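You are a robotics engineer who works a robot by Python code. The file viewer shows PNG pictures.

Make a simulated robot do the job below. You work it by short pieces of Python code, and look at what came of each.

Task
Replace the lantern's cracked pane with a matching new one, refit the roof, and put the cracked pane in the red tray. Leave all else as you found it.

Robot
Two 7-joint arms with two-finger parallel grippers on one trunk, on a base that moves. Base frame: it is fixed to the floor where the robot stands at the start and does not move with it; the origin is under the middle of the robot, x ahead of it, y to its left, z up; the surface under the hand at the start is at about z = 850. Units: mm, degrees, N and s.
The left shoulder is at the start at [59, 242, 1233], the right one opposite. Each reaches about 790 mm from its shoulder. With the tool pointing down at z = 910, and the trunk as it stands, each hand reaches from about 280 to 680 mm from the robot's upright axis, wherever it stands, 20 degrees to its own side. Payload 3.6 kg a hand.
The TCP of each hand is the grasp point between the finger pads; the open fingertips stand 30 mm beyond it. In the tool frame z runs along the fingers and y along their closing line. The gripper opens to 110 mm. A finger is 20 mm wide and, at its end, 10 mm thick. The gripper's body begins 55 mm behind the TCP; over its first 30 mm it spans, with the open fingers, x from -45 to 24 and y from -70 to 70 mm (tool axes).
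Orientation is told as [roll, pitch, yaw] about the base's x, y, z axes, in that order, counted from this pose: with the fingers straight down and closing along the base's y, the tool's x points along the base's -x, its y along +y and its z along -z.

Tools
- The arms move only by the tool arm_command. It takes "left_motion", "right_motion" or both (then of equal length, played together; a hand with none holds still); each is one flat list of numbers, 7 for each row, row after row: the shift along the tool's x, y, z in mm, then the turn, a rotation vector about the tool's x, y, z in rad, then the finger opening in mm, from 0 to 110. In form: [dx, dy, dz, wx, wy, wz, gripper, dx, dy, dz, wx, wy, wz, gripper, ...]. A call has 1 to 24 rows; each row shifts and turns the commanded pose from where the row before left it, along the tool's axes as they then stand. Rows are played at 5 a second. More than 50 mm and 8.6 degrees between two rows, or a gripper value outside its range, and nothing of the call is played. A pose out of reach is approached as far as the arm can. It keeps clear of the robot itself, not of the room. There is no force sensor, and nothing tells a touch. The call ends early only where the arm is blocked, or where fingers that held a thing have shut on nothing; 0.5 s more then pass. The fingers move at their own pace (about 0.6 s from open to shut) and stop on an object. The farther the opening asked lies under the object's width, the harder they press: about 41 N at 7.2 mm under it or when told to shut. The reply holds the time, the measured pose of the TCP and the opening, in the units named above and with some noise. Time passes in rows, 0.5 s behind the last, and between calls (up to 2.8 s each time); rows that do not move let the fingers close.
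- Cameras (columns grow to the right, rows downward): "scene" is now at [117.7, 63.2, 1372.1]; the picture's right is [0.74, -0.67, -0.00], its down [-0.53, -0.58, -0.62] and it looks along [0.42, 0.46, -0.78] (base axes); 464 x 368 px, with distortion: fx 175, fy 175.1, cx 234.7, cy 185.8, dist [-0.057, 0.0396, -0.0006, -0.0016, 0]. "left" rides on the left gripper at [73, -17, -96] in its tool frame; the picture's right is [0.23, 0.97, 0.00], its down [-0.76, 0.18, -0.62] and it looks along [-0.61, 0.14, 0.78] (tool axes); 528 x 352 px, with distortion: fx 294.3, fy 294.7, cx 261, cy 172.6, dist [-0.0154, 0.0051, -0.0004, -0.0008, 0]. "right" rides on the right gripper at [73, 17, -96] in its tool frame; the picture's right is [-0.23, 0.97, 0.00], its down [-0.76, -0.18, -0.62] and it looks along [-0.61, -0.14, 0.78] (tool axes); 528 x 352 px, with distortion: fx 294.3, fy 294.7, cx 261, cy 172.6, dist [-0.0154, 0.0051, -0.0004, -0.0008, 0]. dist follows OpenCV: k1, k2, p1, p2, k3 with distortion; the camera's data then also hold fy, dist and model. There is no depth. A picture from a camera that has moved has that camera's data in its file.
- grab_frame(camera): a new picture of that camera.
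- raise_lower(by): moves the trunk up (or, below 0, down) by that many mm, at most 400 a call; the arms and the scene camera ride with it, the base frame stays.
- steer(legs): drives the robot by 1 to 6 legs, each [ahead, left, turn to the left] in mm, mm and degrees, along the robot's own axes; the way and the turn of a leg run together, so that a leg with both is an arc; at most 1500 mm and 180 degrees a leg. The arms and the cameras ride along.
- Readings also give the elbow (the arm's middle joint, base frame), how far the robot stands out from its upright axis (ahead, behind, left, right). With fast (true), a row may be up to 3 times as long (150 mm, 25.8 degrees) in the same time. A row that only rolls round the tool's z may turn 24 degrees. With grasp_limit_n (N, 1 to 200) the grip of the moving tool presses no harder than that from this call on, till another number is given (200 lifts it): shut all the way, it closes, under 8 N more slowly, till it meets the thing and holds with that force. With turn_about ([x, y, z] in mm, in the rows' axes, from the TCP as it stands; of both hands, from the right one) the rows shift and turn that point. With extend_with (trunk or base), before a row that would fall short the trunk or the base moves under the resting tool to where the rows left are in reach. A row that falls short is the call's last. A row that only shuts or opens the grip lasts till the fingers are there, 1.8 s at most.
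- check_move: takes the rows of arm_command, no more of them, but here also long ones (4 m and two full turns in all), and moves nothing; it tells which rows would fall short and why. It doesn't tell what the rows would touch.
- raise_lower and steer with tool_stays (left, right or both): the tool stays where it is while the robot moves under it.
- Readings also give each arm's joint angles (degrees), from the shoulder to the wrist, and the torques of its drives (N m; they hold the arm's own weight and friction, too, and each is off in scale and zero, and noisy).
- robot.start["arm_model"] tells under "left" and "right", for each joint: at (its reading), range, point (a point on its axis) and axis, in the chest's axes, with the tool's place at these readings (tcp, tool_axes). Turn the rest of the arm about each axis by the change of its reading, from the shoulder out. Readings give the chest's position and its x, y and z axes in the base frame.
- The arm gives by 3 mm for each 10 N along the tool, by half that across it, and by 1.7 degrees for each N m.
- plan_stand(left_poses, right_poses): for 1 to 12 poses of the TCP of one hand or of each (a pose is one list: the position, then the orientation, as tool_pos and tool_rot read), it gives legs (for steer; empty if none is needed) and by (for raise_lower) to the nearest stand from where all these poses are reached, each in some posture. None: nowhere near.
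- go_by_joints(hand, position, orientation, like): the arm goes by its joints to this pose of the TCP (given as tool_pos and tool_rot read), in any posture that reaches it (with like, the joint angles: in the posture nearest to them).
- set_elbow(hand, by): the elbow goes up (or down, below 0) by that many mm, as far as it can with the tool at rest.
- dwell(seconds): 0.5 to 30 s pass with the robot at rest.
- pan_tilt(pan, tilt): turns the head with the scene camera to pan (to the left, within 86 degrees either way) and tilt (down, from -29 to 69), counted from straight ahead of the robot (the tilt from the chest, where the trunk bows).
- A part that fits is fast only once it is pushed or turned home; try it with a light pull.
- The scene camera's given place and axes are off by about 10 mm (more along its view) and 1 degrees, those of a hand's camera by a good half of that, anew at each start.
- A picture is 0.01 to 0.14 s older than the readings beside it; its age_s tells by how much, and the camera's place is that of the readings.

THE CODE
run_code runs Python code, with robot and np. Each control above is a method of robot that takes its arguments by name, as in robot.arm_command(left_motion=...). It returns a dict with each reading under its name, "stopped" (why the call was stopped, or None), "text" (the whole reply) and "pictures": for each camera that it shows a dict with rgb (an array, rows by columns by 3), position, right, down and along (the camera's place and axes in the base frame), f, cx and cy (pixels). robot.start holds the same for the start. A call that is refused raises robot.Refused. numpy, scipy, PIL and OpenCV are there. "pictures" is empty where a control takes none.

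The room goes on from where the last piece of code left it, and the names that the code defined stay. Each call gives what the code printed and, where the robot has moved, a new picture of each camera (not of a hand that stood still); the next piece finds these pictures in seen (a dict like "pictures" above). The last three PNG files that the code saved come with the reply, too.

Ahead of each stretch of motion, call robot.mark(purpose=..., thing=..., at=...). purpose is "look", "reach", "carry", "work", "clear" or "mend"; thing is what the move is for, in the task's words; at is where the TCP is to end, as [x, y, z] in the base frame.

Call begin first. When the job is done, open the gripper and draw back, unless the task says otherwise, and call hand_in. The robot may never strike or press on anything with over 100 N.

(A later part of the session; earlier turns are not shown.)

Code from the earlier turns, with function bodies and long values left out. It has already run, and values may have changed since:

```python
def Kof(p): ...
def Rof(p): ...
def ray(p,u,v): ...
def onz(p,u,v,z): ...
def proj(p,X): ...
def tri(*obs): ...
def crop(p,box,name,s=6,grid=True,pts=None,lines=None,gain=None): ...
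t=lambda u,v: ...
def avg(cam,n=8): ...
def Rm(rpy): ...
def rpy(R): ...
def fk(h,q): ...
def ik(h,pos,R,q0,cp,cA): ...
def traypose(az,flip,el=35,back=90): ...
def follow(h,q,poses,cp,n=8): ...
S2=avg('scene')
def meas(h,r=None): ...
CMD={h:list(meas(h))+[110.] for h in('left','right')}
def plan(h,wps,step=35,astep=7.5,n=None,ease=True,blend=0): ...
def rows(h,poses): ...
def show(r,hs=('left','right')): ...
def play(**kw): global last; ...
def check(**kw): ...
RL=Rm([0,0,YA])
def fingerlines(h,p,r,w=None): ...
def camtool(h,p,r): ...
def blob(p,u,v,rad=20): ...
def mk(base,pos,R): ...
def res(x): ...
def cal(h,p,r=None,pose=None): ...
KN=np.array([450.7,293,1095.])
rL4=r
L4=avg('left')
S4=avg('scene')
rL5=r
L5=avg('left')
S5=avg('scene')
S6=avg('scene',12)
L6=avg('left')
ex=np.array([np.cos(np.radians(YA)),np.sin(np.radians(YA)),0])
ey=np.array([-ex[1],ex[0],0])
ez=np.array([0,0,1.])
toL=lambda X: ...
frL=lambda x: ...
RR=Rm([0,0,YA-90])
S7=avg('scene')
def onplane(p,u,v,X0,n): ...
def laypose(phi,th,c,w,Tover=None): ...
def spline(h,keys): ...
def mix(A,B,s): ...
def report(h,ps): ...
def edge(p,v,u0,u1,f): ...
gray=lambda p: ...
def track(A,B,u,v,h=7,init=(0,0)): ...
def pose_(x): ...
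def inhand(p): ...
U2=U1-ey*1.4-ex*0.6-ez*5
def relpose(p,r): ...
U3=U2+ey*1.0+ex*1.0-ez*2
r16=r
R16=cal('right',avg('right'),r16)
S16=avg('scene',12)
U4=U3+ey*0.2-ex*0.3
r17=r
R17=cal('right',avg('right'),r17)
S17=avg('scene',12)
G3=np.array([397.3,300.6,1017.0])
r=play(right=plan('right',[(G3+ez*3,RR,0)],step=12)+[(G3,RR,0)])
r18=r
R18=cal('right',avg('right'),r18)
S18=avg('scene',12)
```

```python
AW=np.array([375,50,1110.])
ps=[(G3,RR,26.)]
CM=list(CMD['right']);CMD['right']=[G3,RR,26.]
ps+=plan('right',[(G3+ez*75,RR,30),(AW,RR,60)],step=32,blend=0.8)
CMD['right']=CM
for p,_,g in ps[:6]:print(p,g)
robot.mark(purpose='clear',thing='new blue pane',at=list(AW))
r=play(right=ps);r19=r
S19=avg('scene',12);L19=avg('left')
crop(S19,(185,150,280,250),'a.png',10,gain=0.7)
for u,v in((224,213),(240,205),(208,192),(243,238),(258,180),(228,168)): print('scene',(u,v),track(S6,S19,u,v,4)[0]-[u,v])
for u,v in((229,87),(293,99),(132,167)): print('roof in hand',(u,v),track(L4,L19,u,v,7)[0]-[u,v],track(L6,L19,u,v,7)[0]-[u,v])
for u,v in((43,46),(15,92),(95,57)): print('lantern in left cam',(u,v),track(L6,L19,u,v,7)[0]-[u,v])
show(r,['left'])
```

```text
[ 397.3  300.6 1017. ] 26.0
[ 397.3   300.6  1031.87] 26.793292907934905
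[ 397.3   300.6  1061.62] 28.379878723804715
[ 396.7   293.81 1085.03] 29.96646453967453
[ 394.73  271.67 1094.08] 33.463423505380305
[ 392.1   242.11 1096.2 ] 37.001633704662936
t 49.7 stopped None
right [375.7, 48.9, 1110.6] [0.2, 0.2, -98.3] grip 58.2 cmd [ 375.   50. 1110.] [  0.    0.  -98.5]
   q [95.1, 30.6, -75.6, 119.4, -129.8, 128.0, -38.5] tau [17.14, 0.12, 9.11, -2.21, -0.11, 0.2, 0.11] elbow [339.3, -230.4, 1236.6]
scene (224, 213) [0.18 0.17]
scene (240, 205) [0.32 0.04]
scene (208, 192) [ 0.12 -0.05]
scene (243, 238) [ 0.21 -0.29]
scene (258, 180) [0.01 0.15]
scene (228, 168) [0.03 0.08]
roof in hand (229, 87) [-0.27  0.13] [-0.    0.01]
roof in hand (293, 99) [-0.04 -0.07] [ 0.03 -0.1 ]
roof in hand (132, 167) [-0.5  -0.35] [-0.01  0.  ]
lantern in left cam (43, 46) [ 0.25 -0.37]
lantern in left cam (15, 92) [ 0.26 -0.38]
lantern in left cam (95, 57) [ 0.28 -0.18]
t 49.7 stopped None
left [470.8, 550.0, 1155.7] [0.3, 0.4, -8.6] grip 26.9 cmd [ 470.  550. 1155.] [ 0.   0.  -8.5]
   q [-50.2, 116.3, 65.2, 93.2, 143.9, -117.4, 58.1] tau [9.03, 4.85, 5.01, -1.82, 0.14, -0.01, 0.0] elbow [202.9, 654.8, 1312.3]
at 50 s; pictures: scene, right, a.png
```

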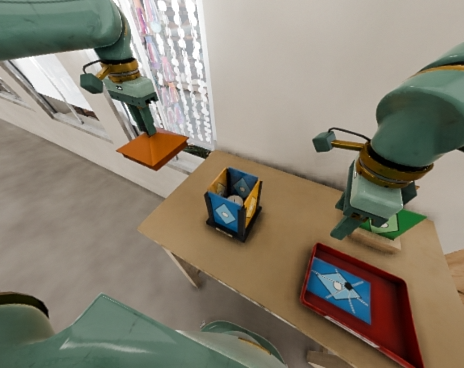

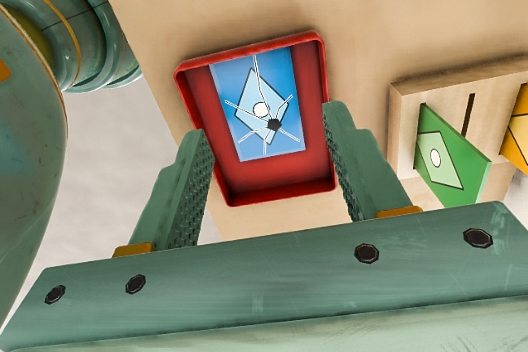

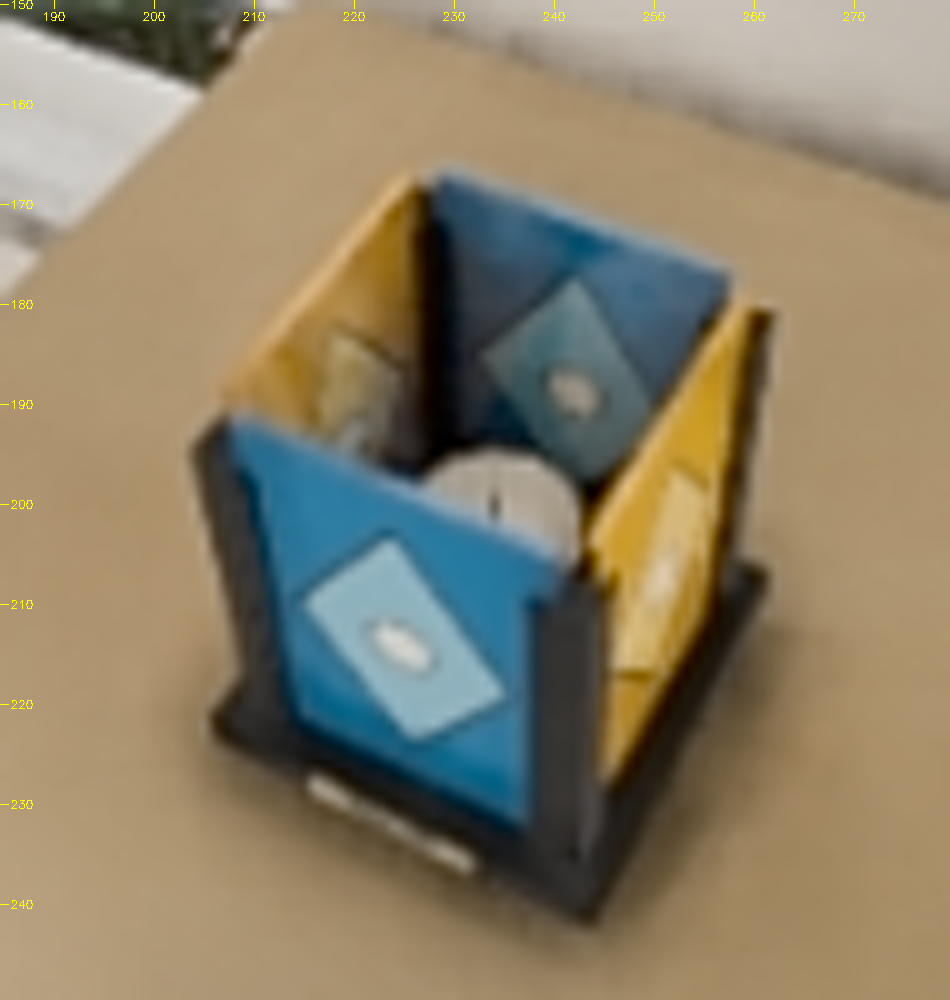

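```python
ps=plan('left',[(KN+[0,0,62],RL,0),(KN+[0,0,36],RL,0)],step=30,blend=0.7)+[(KN+[0,0,32],RL,0)]
check(left=ps)
robot.mark(purpose='carry',thing='lantern roof',at=list(KN+[0,0,32]))
r=play(left=ps);r20=r
L20=avg('left');S20=avg('scene',12)
crop(S20,(185,120,280,250),'a.png',8,gain=0.75)
for u,v in((196,184),(245,206),(268,168),(243,238)): print('scene',(u,v),track(S5,S20,u,v,5)[0]-[u,v])
for u,v in((229,87),(293,99),(132,167)): print('roof in hand',(u,v),track(L5,L20,u,v,7)[0]-[u,v])
print(rL4['left_tool_pos'],rL4['left_tool_rot'],rL5['left_tool_pos'],rL5['left_tool_rot'])
```

```text
every row is in reach
t 52.6 stopped None
left [449.5, 294.1, 1126.2] [0.0, 0.2, -8.7] grip 26.9 cmd [ 450.7  293.  1127. ] [ 0.   0.  -8.5]
   q [-54.6, 145.6, 67.8, 105.8, 140.9, -95.3, 85.1] tau [10.57, 0.83, 4.54, -3.5, 0.2, -0.01, -0.03] elbow [305.9, 540.3, 1356.5]
scene (196, 184) [0.2  0.94]
scene (245, 206) [-0.22  0.67]
scene (268, 168) [ 0.42 -0.25]
scene (243, 238) [ 0.19 -0.24]
roof in hand (229, 87) [-0.01  0.02]
roof in hand (293, 99) [-0.05  0.08]
roof in hand (132, 167) [-0.08  0.05]
[451.2, 292.9, 1096.5] [0.3, 0.4, -8.6] [452.0, 293.6, 1126.7] [0.4, 0.4, -8.6]
at 53 s; pictures: scene, left, a.png
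```

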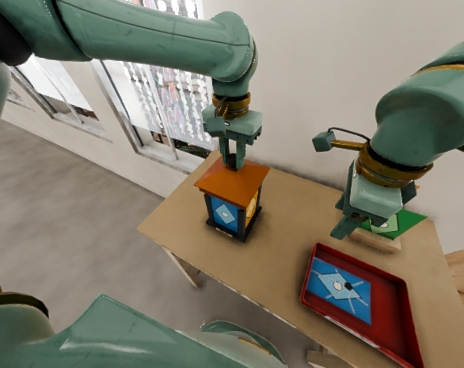

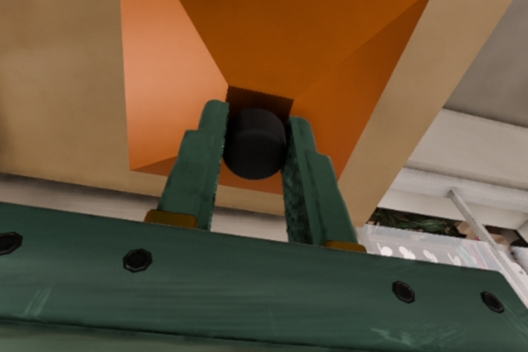

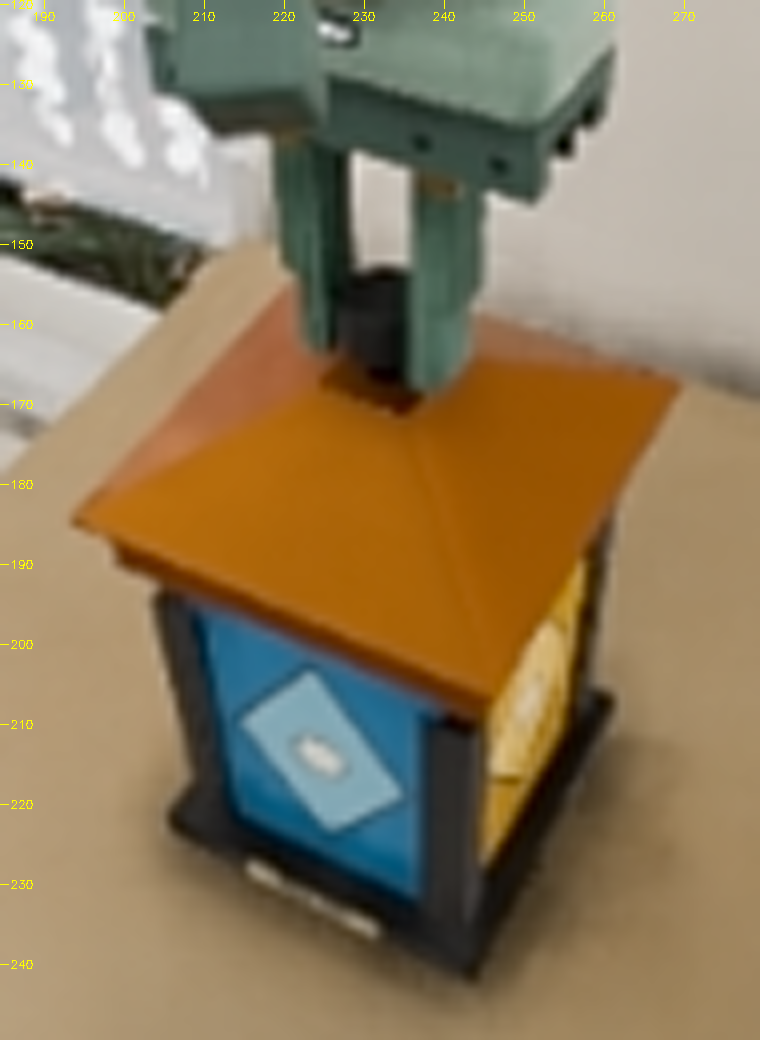

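```python
K2=KN+[0.5,-0.2,0]
robot.mark(purpose='carry',thing='lantern roof',at=list(K2))
r=play(left=[(K2+ez*k,RL,0) for k in(29,24,19,14,10,6.5,3.5,1.5,0)]);r21=r
L21=avg('left');S21=avg('scene',12)
crop(S21,(185,120,280,250),'a.png',8,gain=0.75)
for u,v in((199,192),(245,212),(266,176),(243,238)): print('scene',(u,v),track(S4,S21,u,v,5)[0]-[u,v])
for u,v in((229,87),(293,99),(132,167),(455,198)): print('roof in hand',(u,v),track(L4,L21,u,v,7)[0]-[u,v])
```

```text
t 54.8 stopped None
left [449.8, 293.2, 1096.1] [0.3, 0.3, -8.6] grip 26.9 cmd [ 451.2  292.8 1095. ] [ 0.   0.  -8.5]
   q [-58.5, 145.6, 67.5, 106.7, 135.9, -92.8, 85.6] tau [9.78, 0.74, 4.17, -1.68, 0.58, 0.19, 0.11] elbow [311.7, 539.6, 1339.8]
scene (199, 192) [0.04 0.29]
scene (245, 212) [-0.01  0.32]
scene (266, 176) [0.08 0.3 ]
scene (243, 238) [-0.07  0.09]
roof in hand (229, 87) [-0.   -0.02]
roof in hand (293, 99) [0.02 0.12]
roof in hand (132, 167) [ 0.05 -0.06]
roof in hand (455, 198) [-0.09 -0.24]
at 55 s; pictures: scene, left, a.png
```

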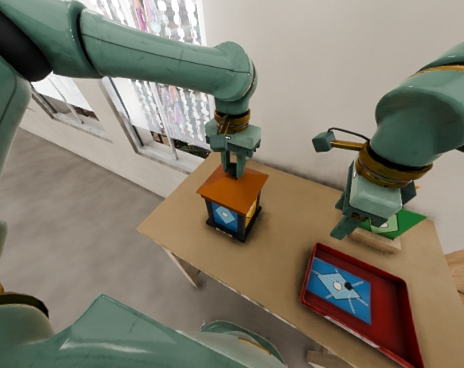

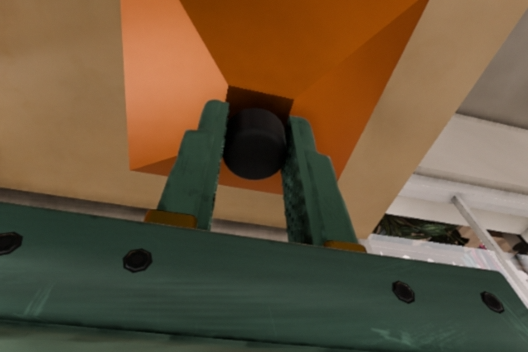

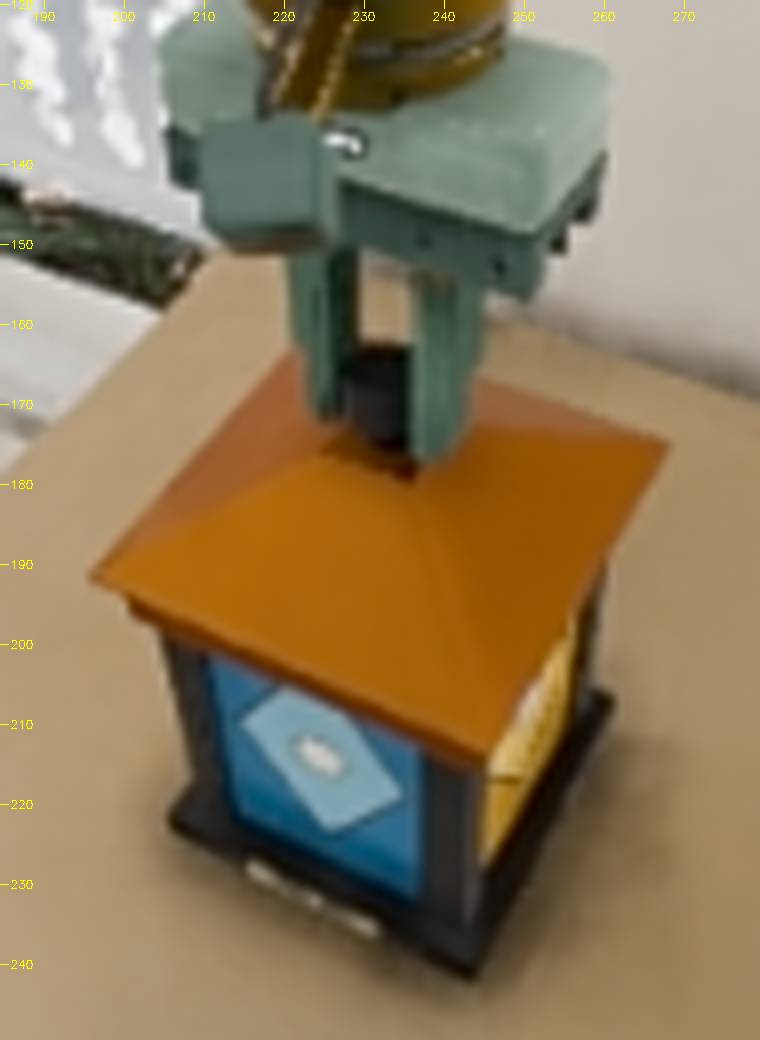

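```python
AL=np.array([400,450,1165.])
CM=list(CMD['left']);CMD['left']=[K2,RL,55.]
ps=[(K2,RL,55.)]+plan('left',[(K2+ez*62,RL,70),(AL,RL,90)],step=32,blend=0.7)
CMD['left']=CM
check(left=ps)
robot.mark(purpose='clear',thing='lantern roof',at=list(AL))
r=play(left=ps);r22=r
L22=avg('left');S22=avg('scene',12);R22=avg('right')
crop(S22,(185,152,280,250),'a.png',10,gain=0.75)
crop(L22,(0,0,528,352),'b.png',2,gain=0.8);crop(R22,(0,0,528,352),'c.png',2,gain=0.8)
for u,v in((199,192),(245,212),(266,176),(233,166),(243,238),(208,221)): print('scene',(u,v),track(S2,S22,u,v,5)[0]-[u,v])
for u,v in((317,245),(303,301),(383,225),(349,232),(380,178)): print('tray/rack',(u,v),track(S7,S22,u,v,4)[0]-[u,v])
```

```text
every row is in reach
t 57.9 stopped None
left [397.8, 449.3, 1163.1] [-0.2, 0.3, -8.8] grip 91.0 cmd [ 400.  450. 1165.] [ 0.   0.  -8.5]
   q [-41.1, 117.2, 61.9, 116.8, 147.8, -111.6, 77.4] tau [6.49, 4.56, 4.02, -2.75, 0.12, 0.03, 0.04] elbow [195.3, 652.1, 1336.0]
scene (199, 192) [-0.12  0.24]
scene (245, 212) [-0.03  0.26]
scene (266, 176) [0.06 0.23]
scene (233, 166) [-0.1   0.25]
scene (243, 238) [0.08 0.19]
scene (208, 221) [0.02 0.02]
tray/rack (317, 245) [ 0.15 -0.23]
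tray/rack (303, 301) [-0.14 -0.14]
Traceback (most recent call last):
  File "code41", line 13, in <module>
    for u,v in((317,245),(303,301),(383,225),(349,232),(380,178)): print('tray/rack',(u,v),track(S7,S22,u,v,4)[0]-[u,v])
                                                                                           ~~~~~^^^^^^^^^^^^^^
  File "code32", line 7, in track
    cc,W=cv2.findTransformECC(T,b,W,cv2.MOTION_TRANSLATION,(3,100,1e-5),None,1)
         ~~~~~~~~~~~~~~~~~~~~^^^^^^^^^^^^^^^^^^^^^^^^^^^^^^^^^^^^^^^^^^^^^^^^^^
cv2.error: OpenCV(4.12.0) /io/opencv/modules/video/src/ecc.cpp:589: error: (-7:Iterations do not converge) The algorithm stopped before its convergence. The correlation is going to be minimized. Images may be uncorrelated or non-overlapped in function 'findTransformECC'
at 58 s; pictures: scene, left, a.png, b.png, c.png
```

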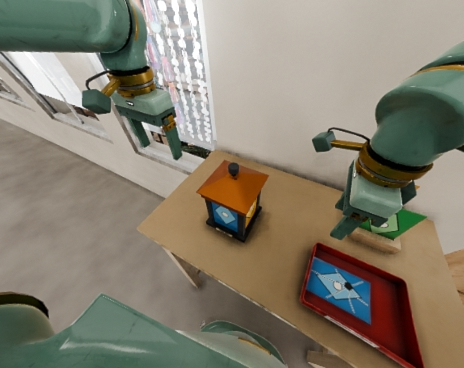

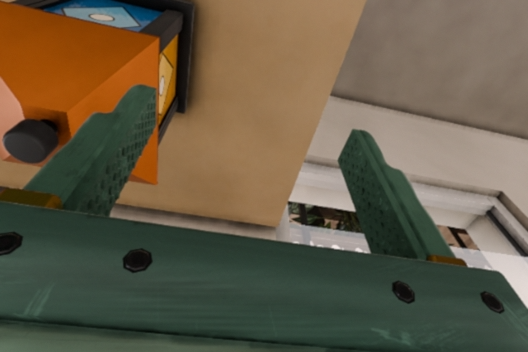

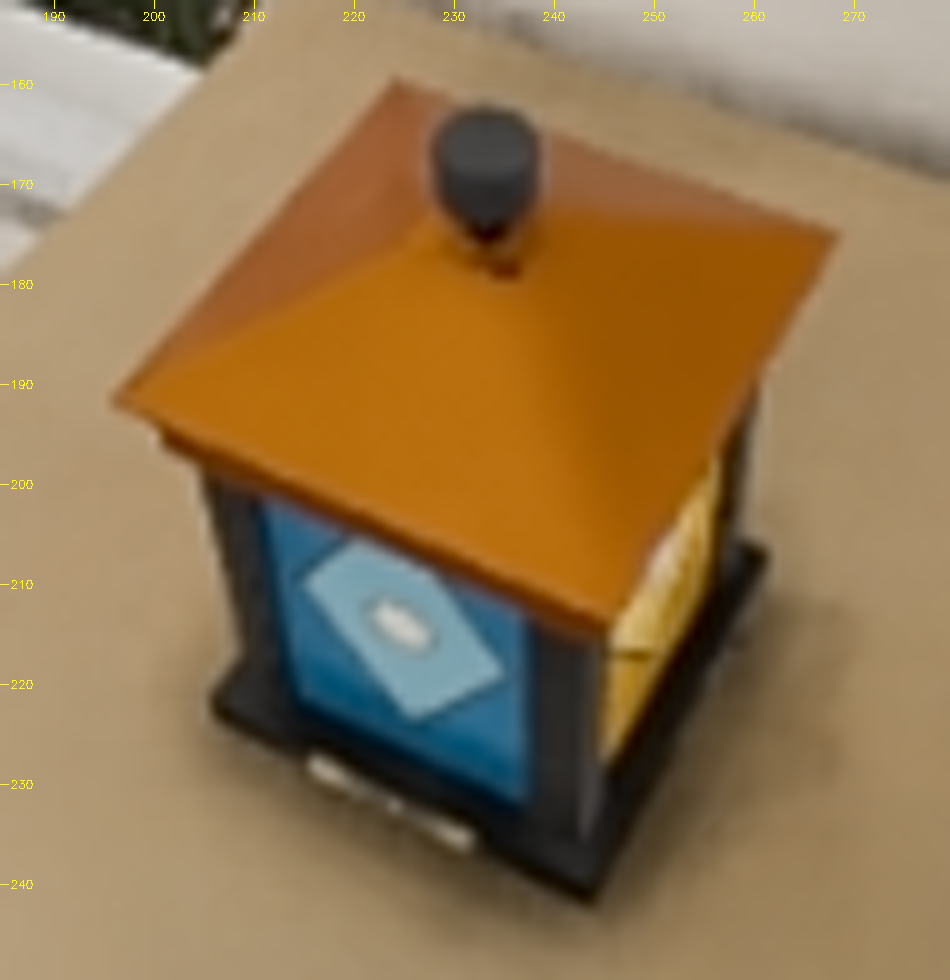

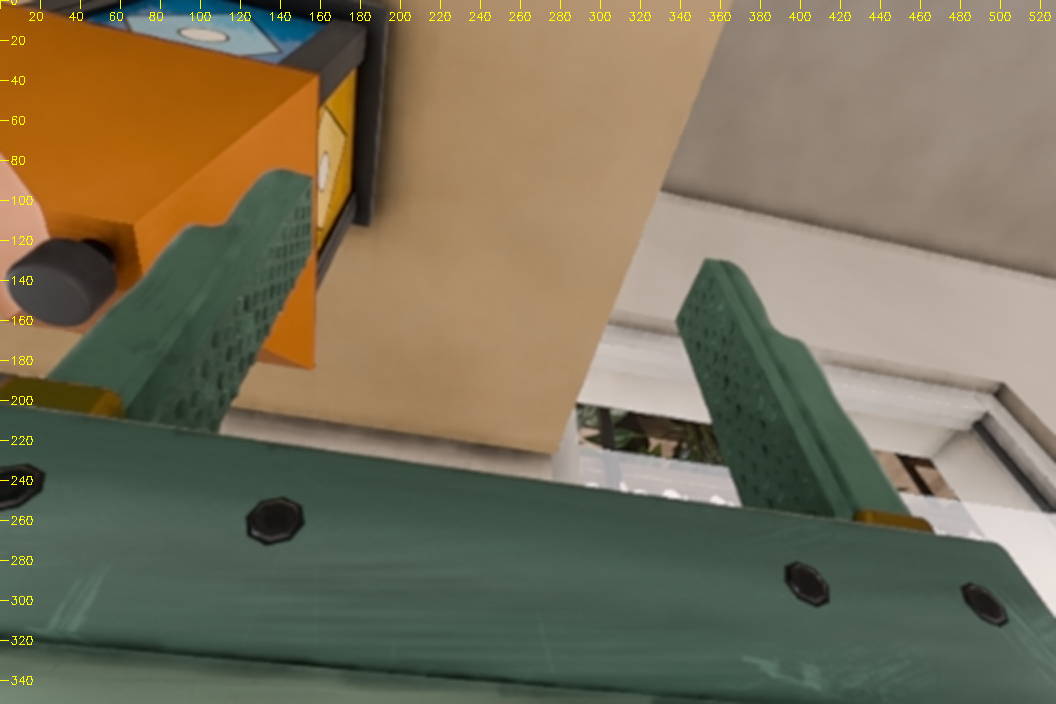

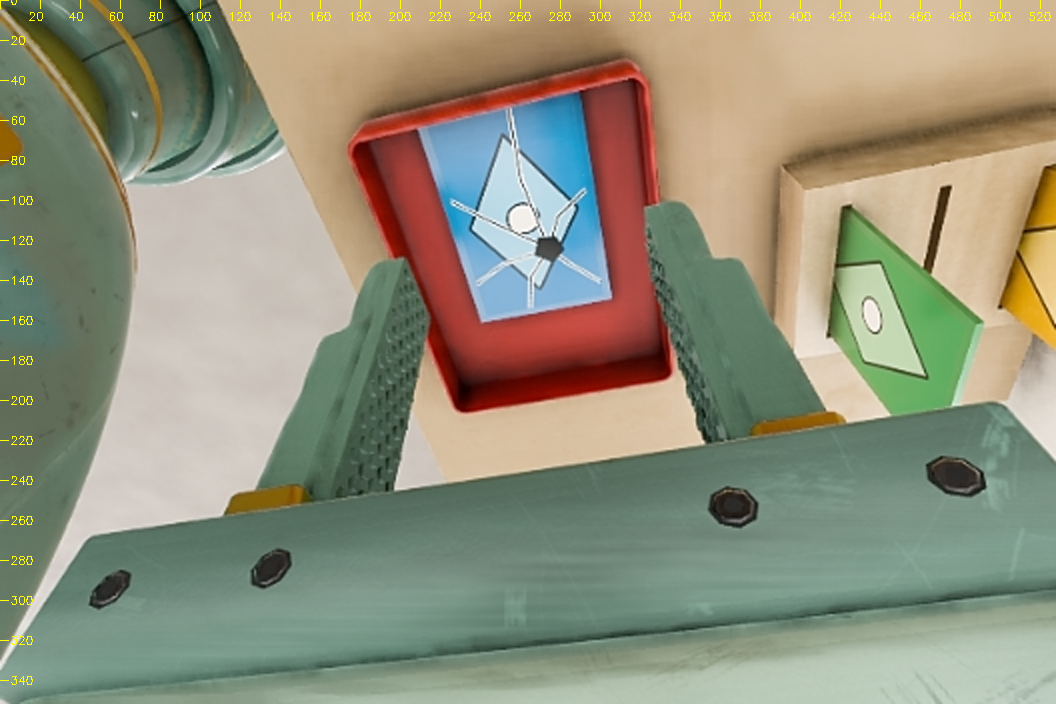

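Request:
hand_in()

```text
Handed in.
```

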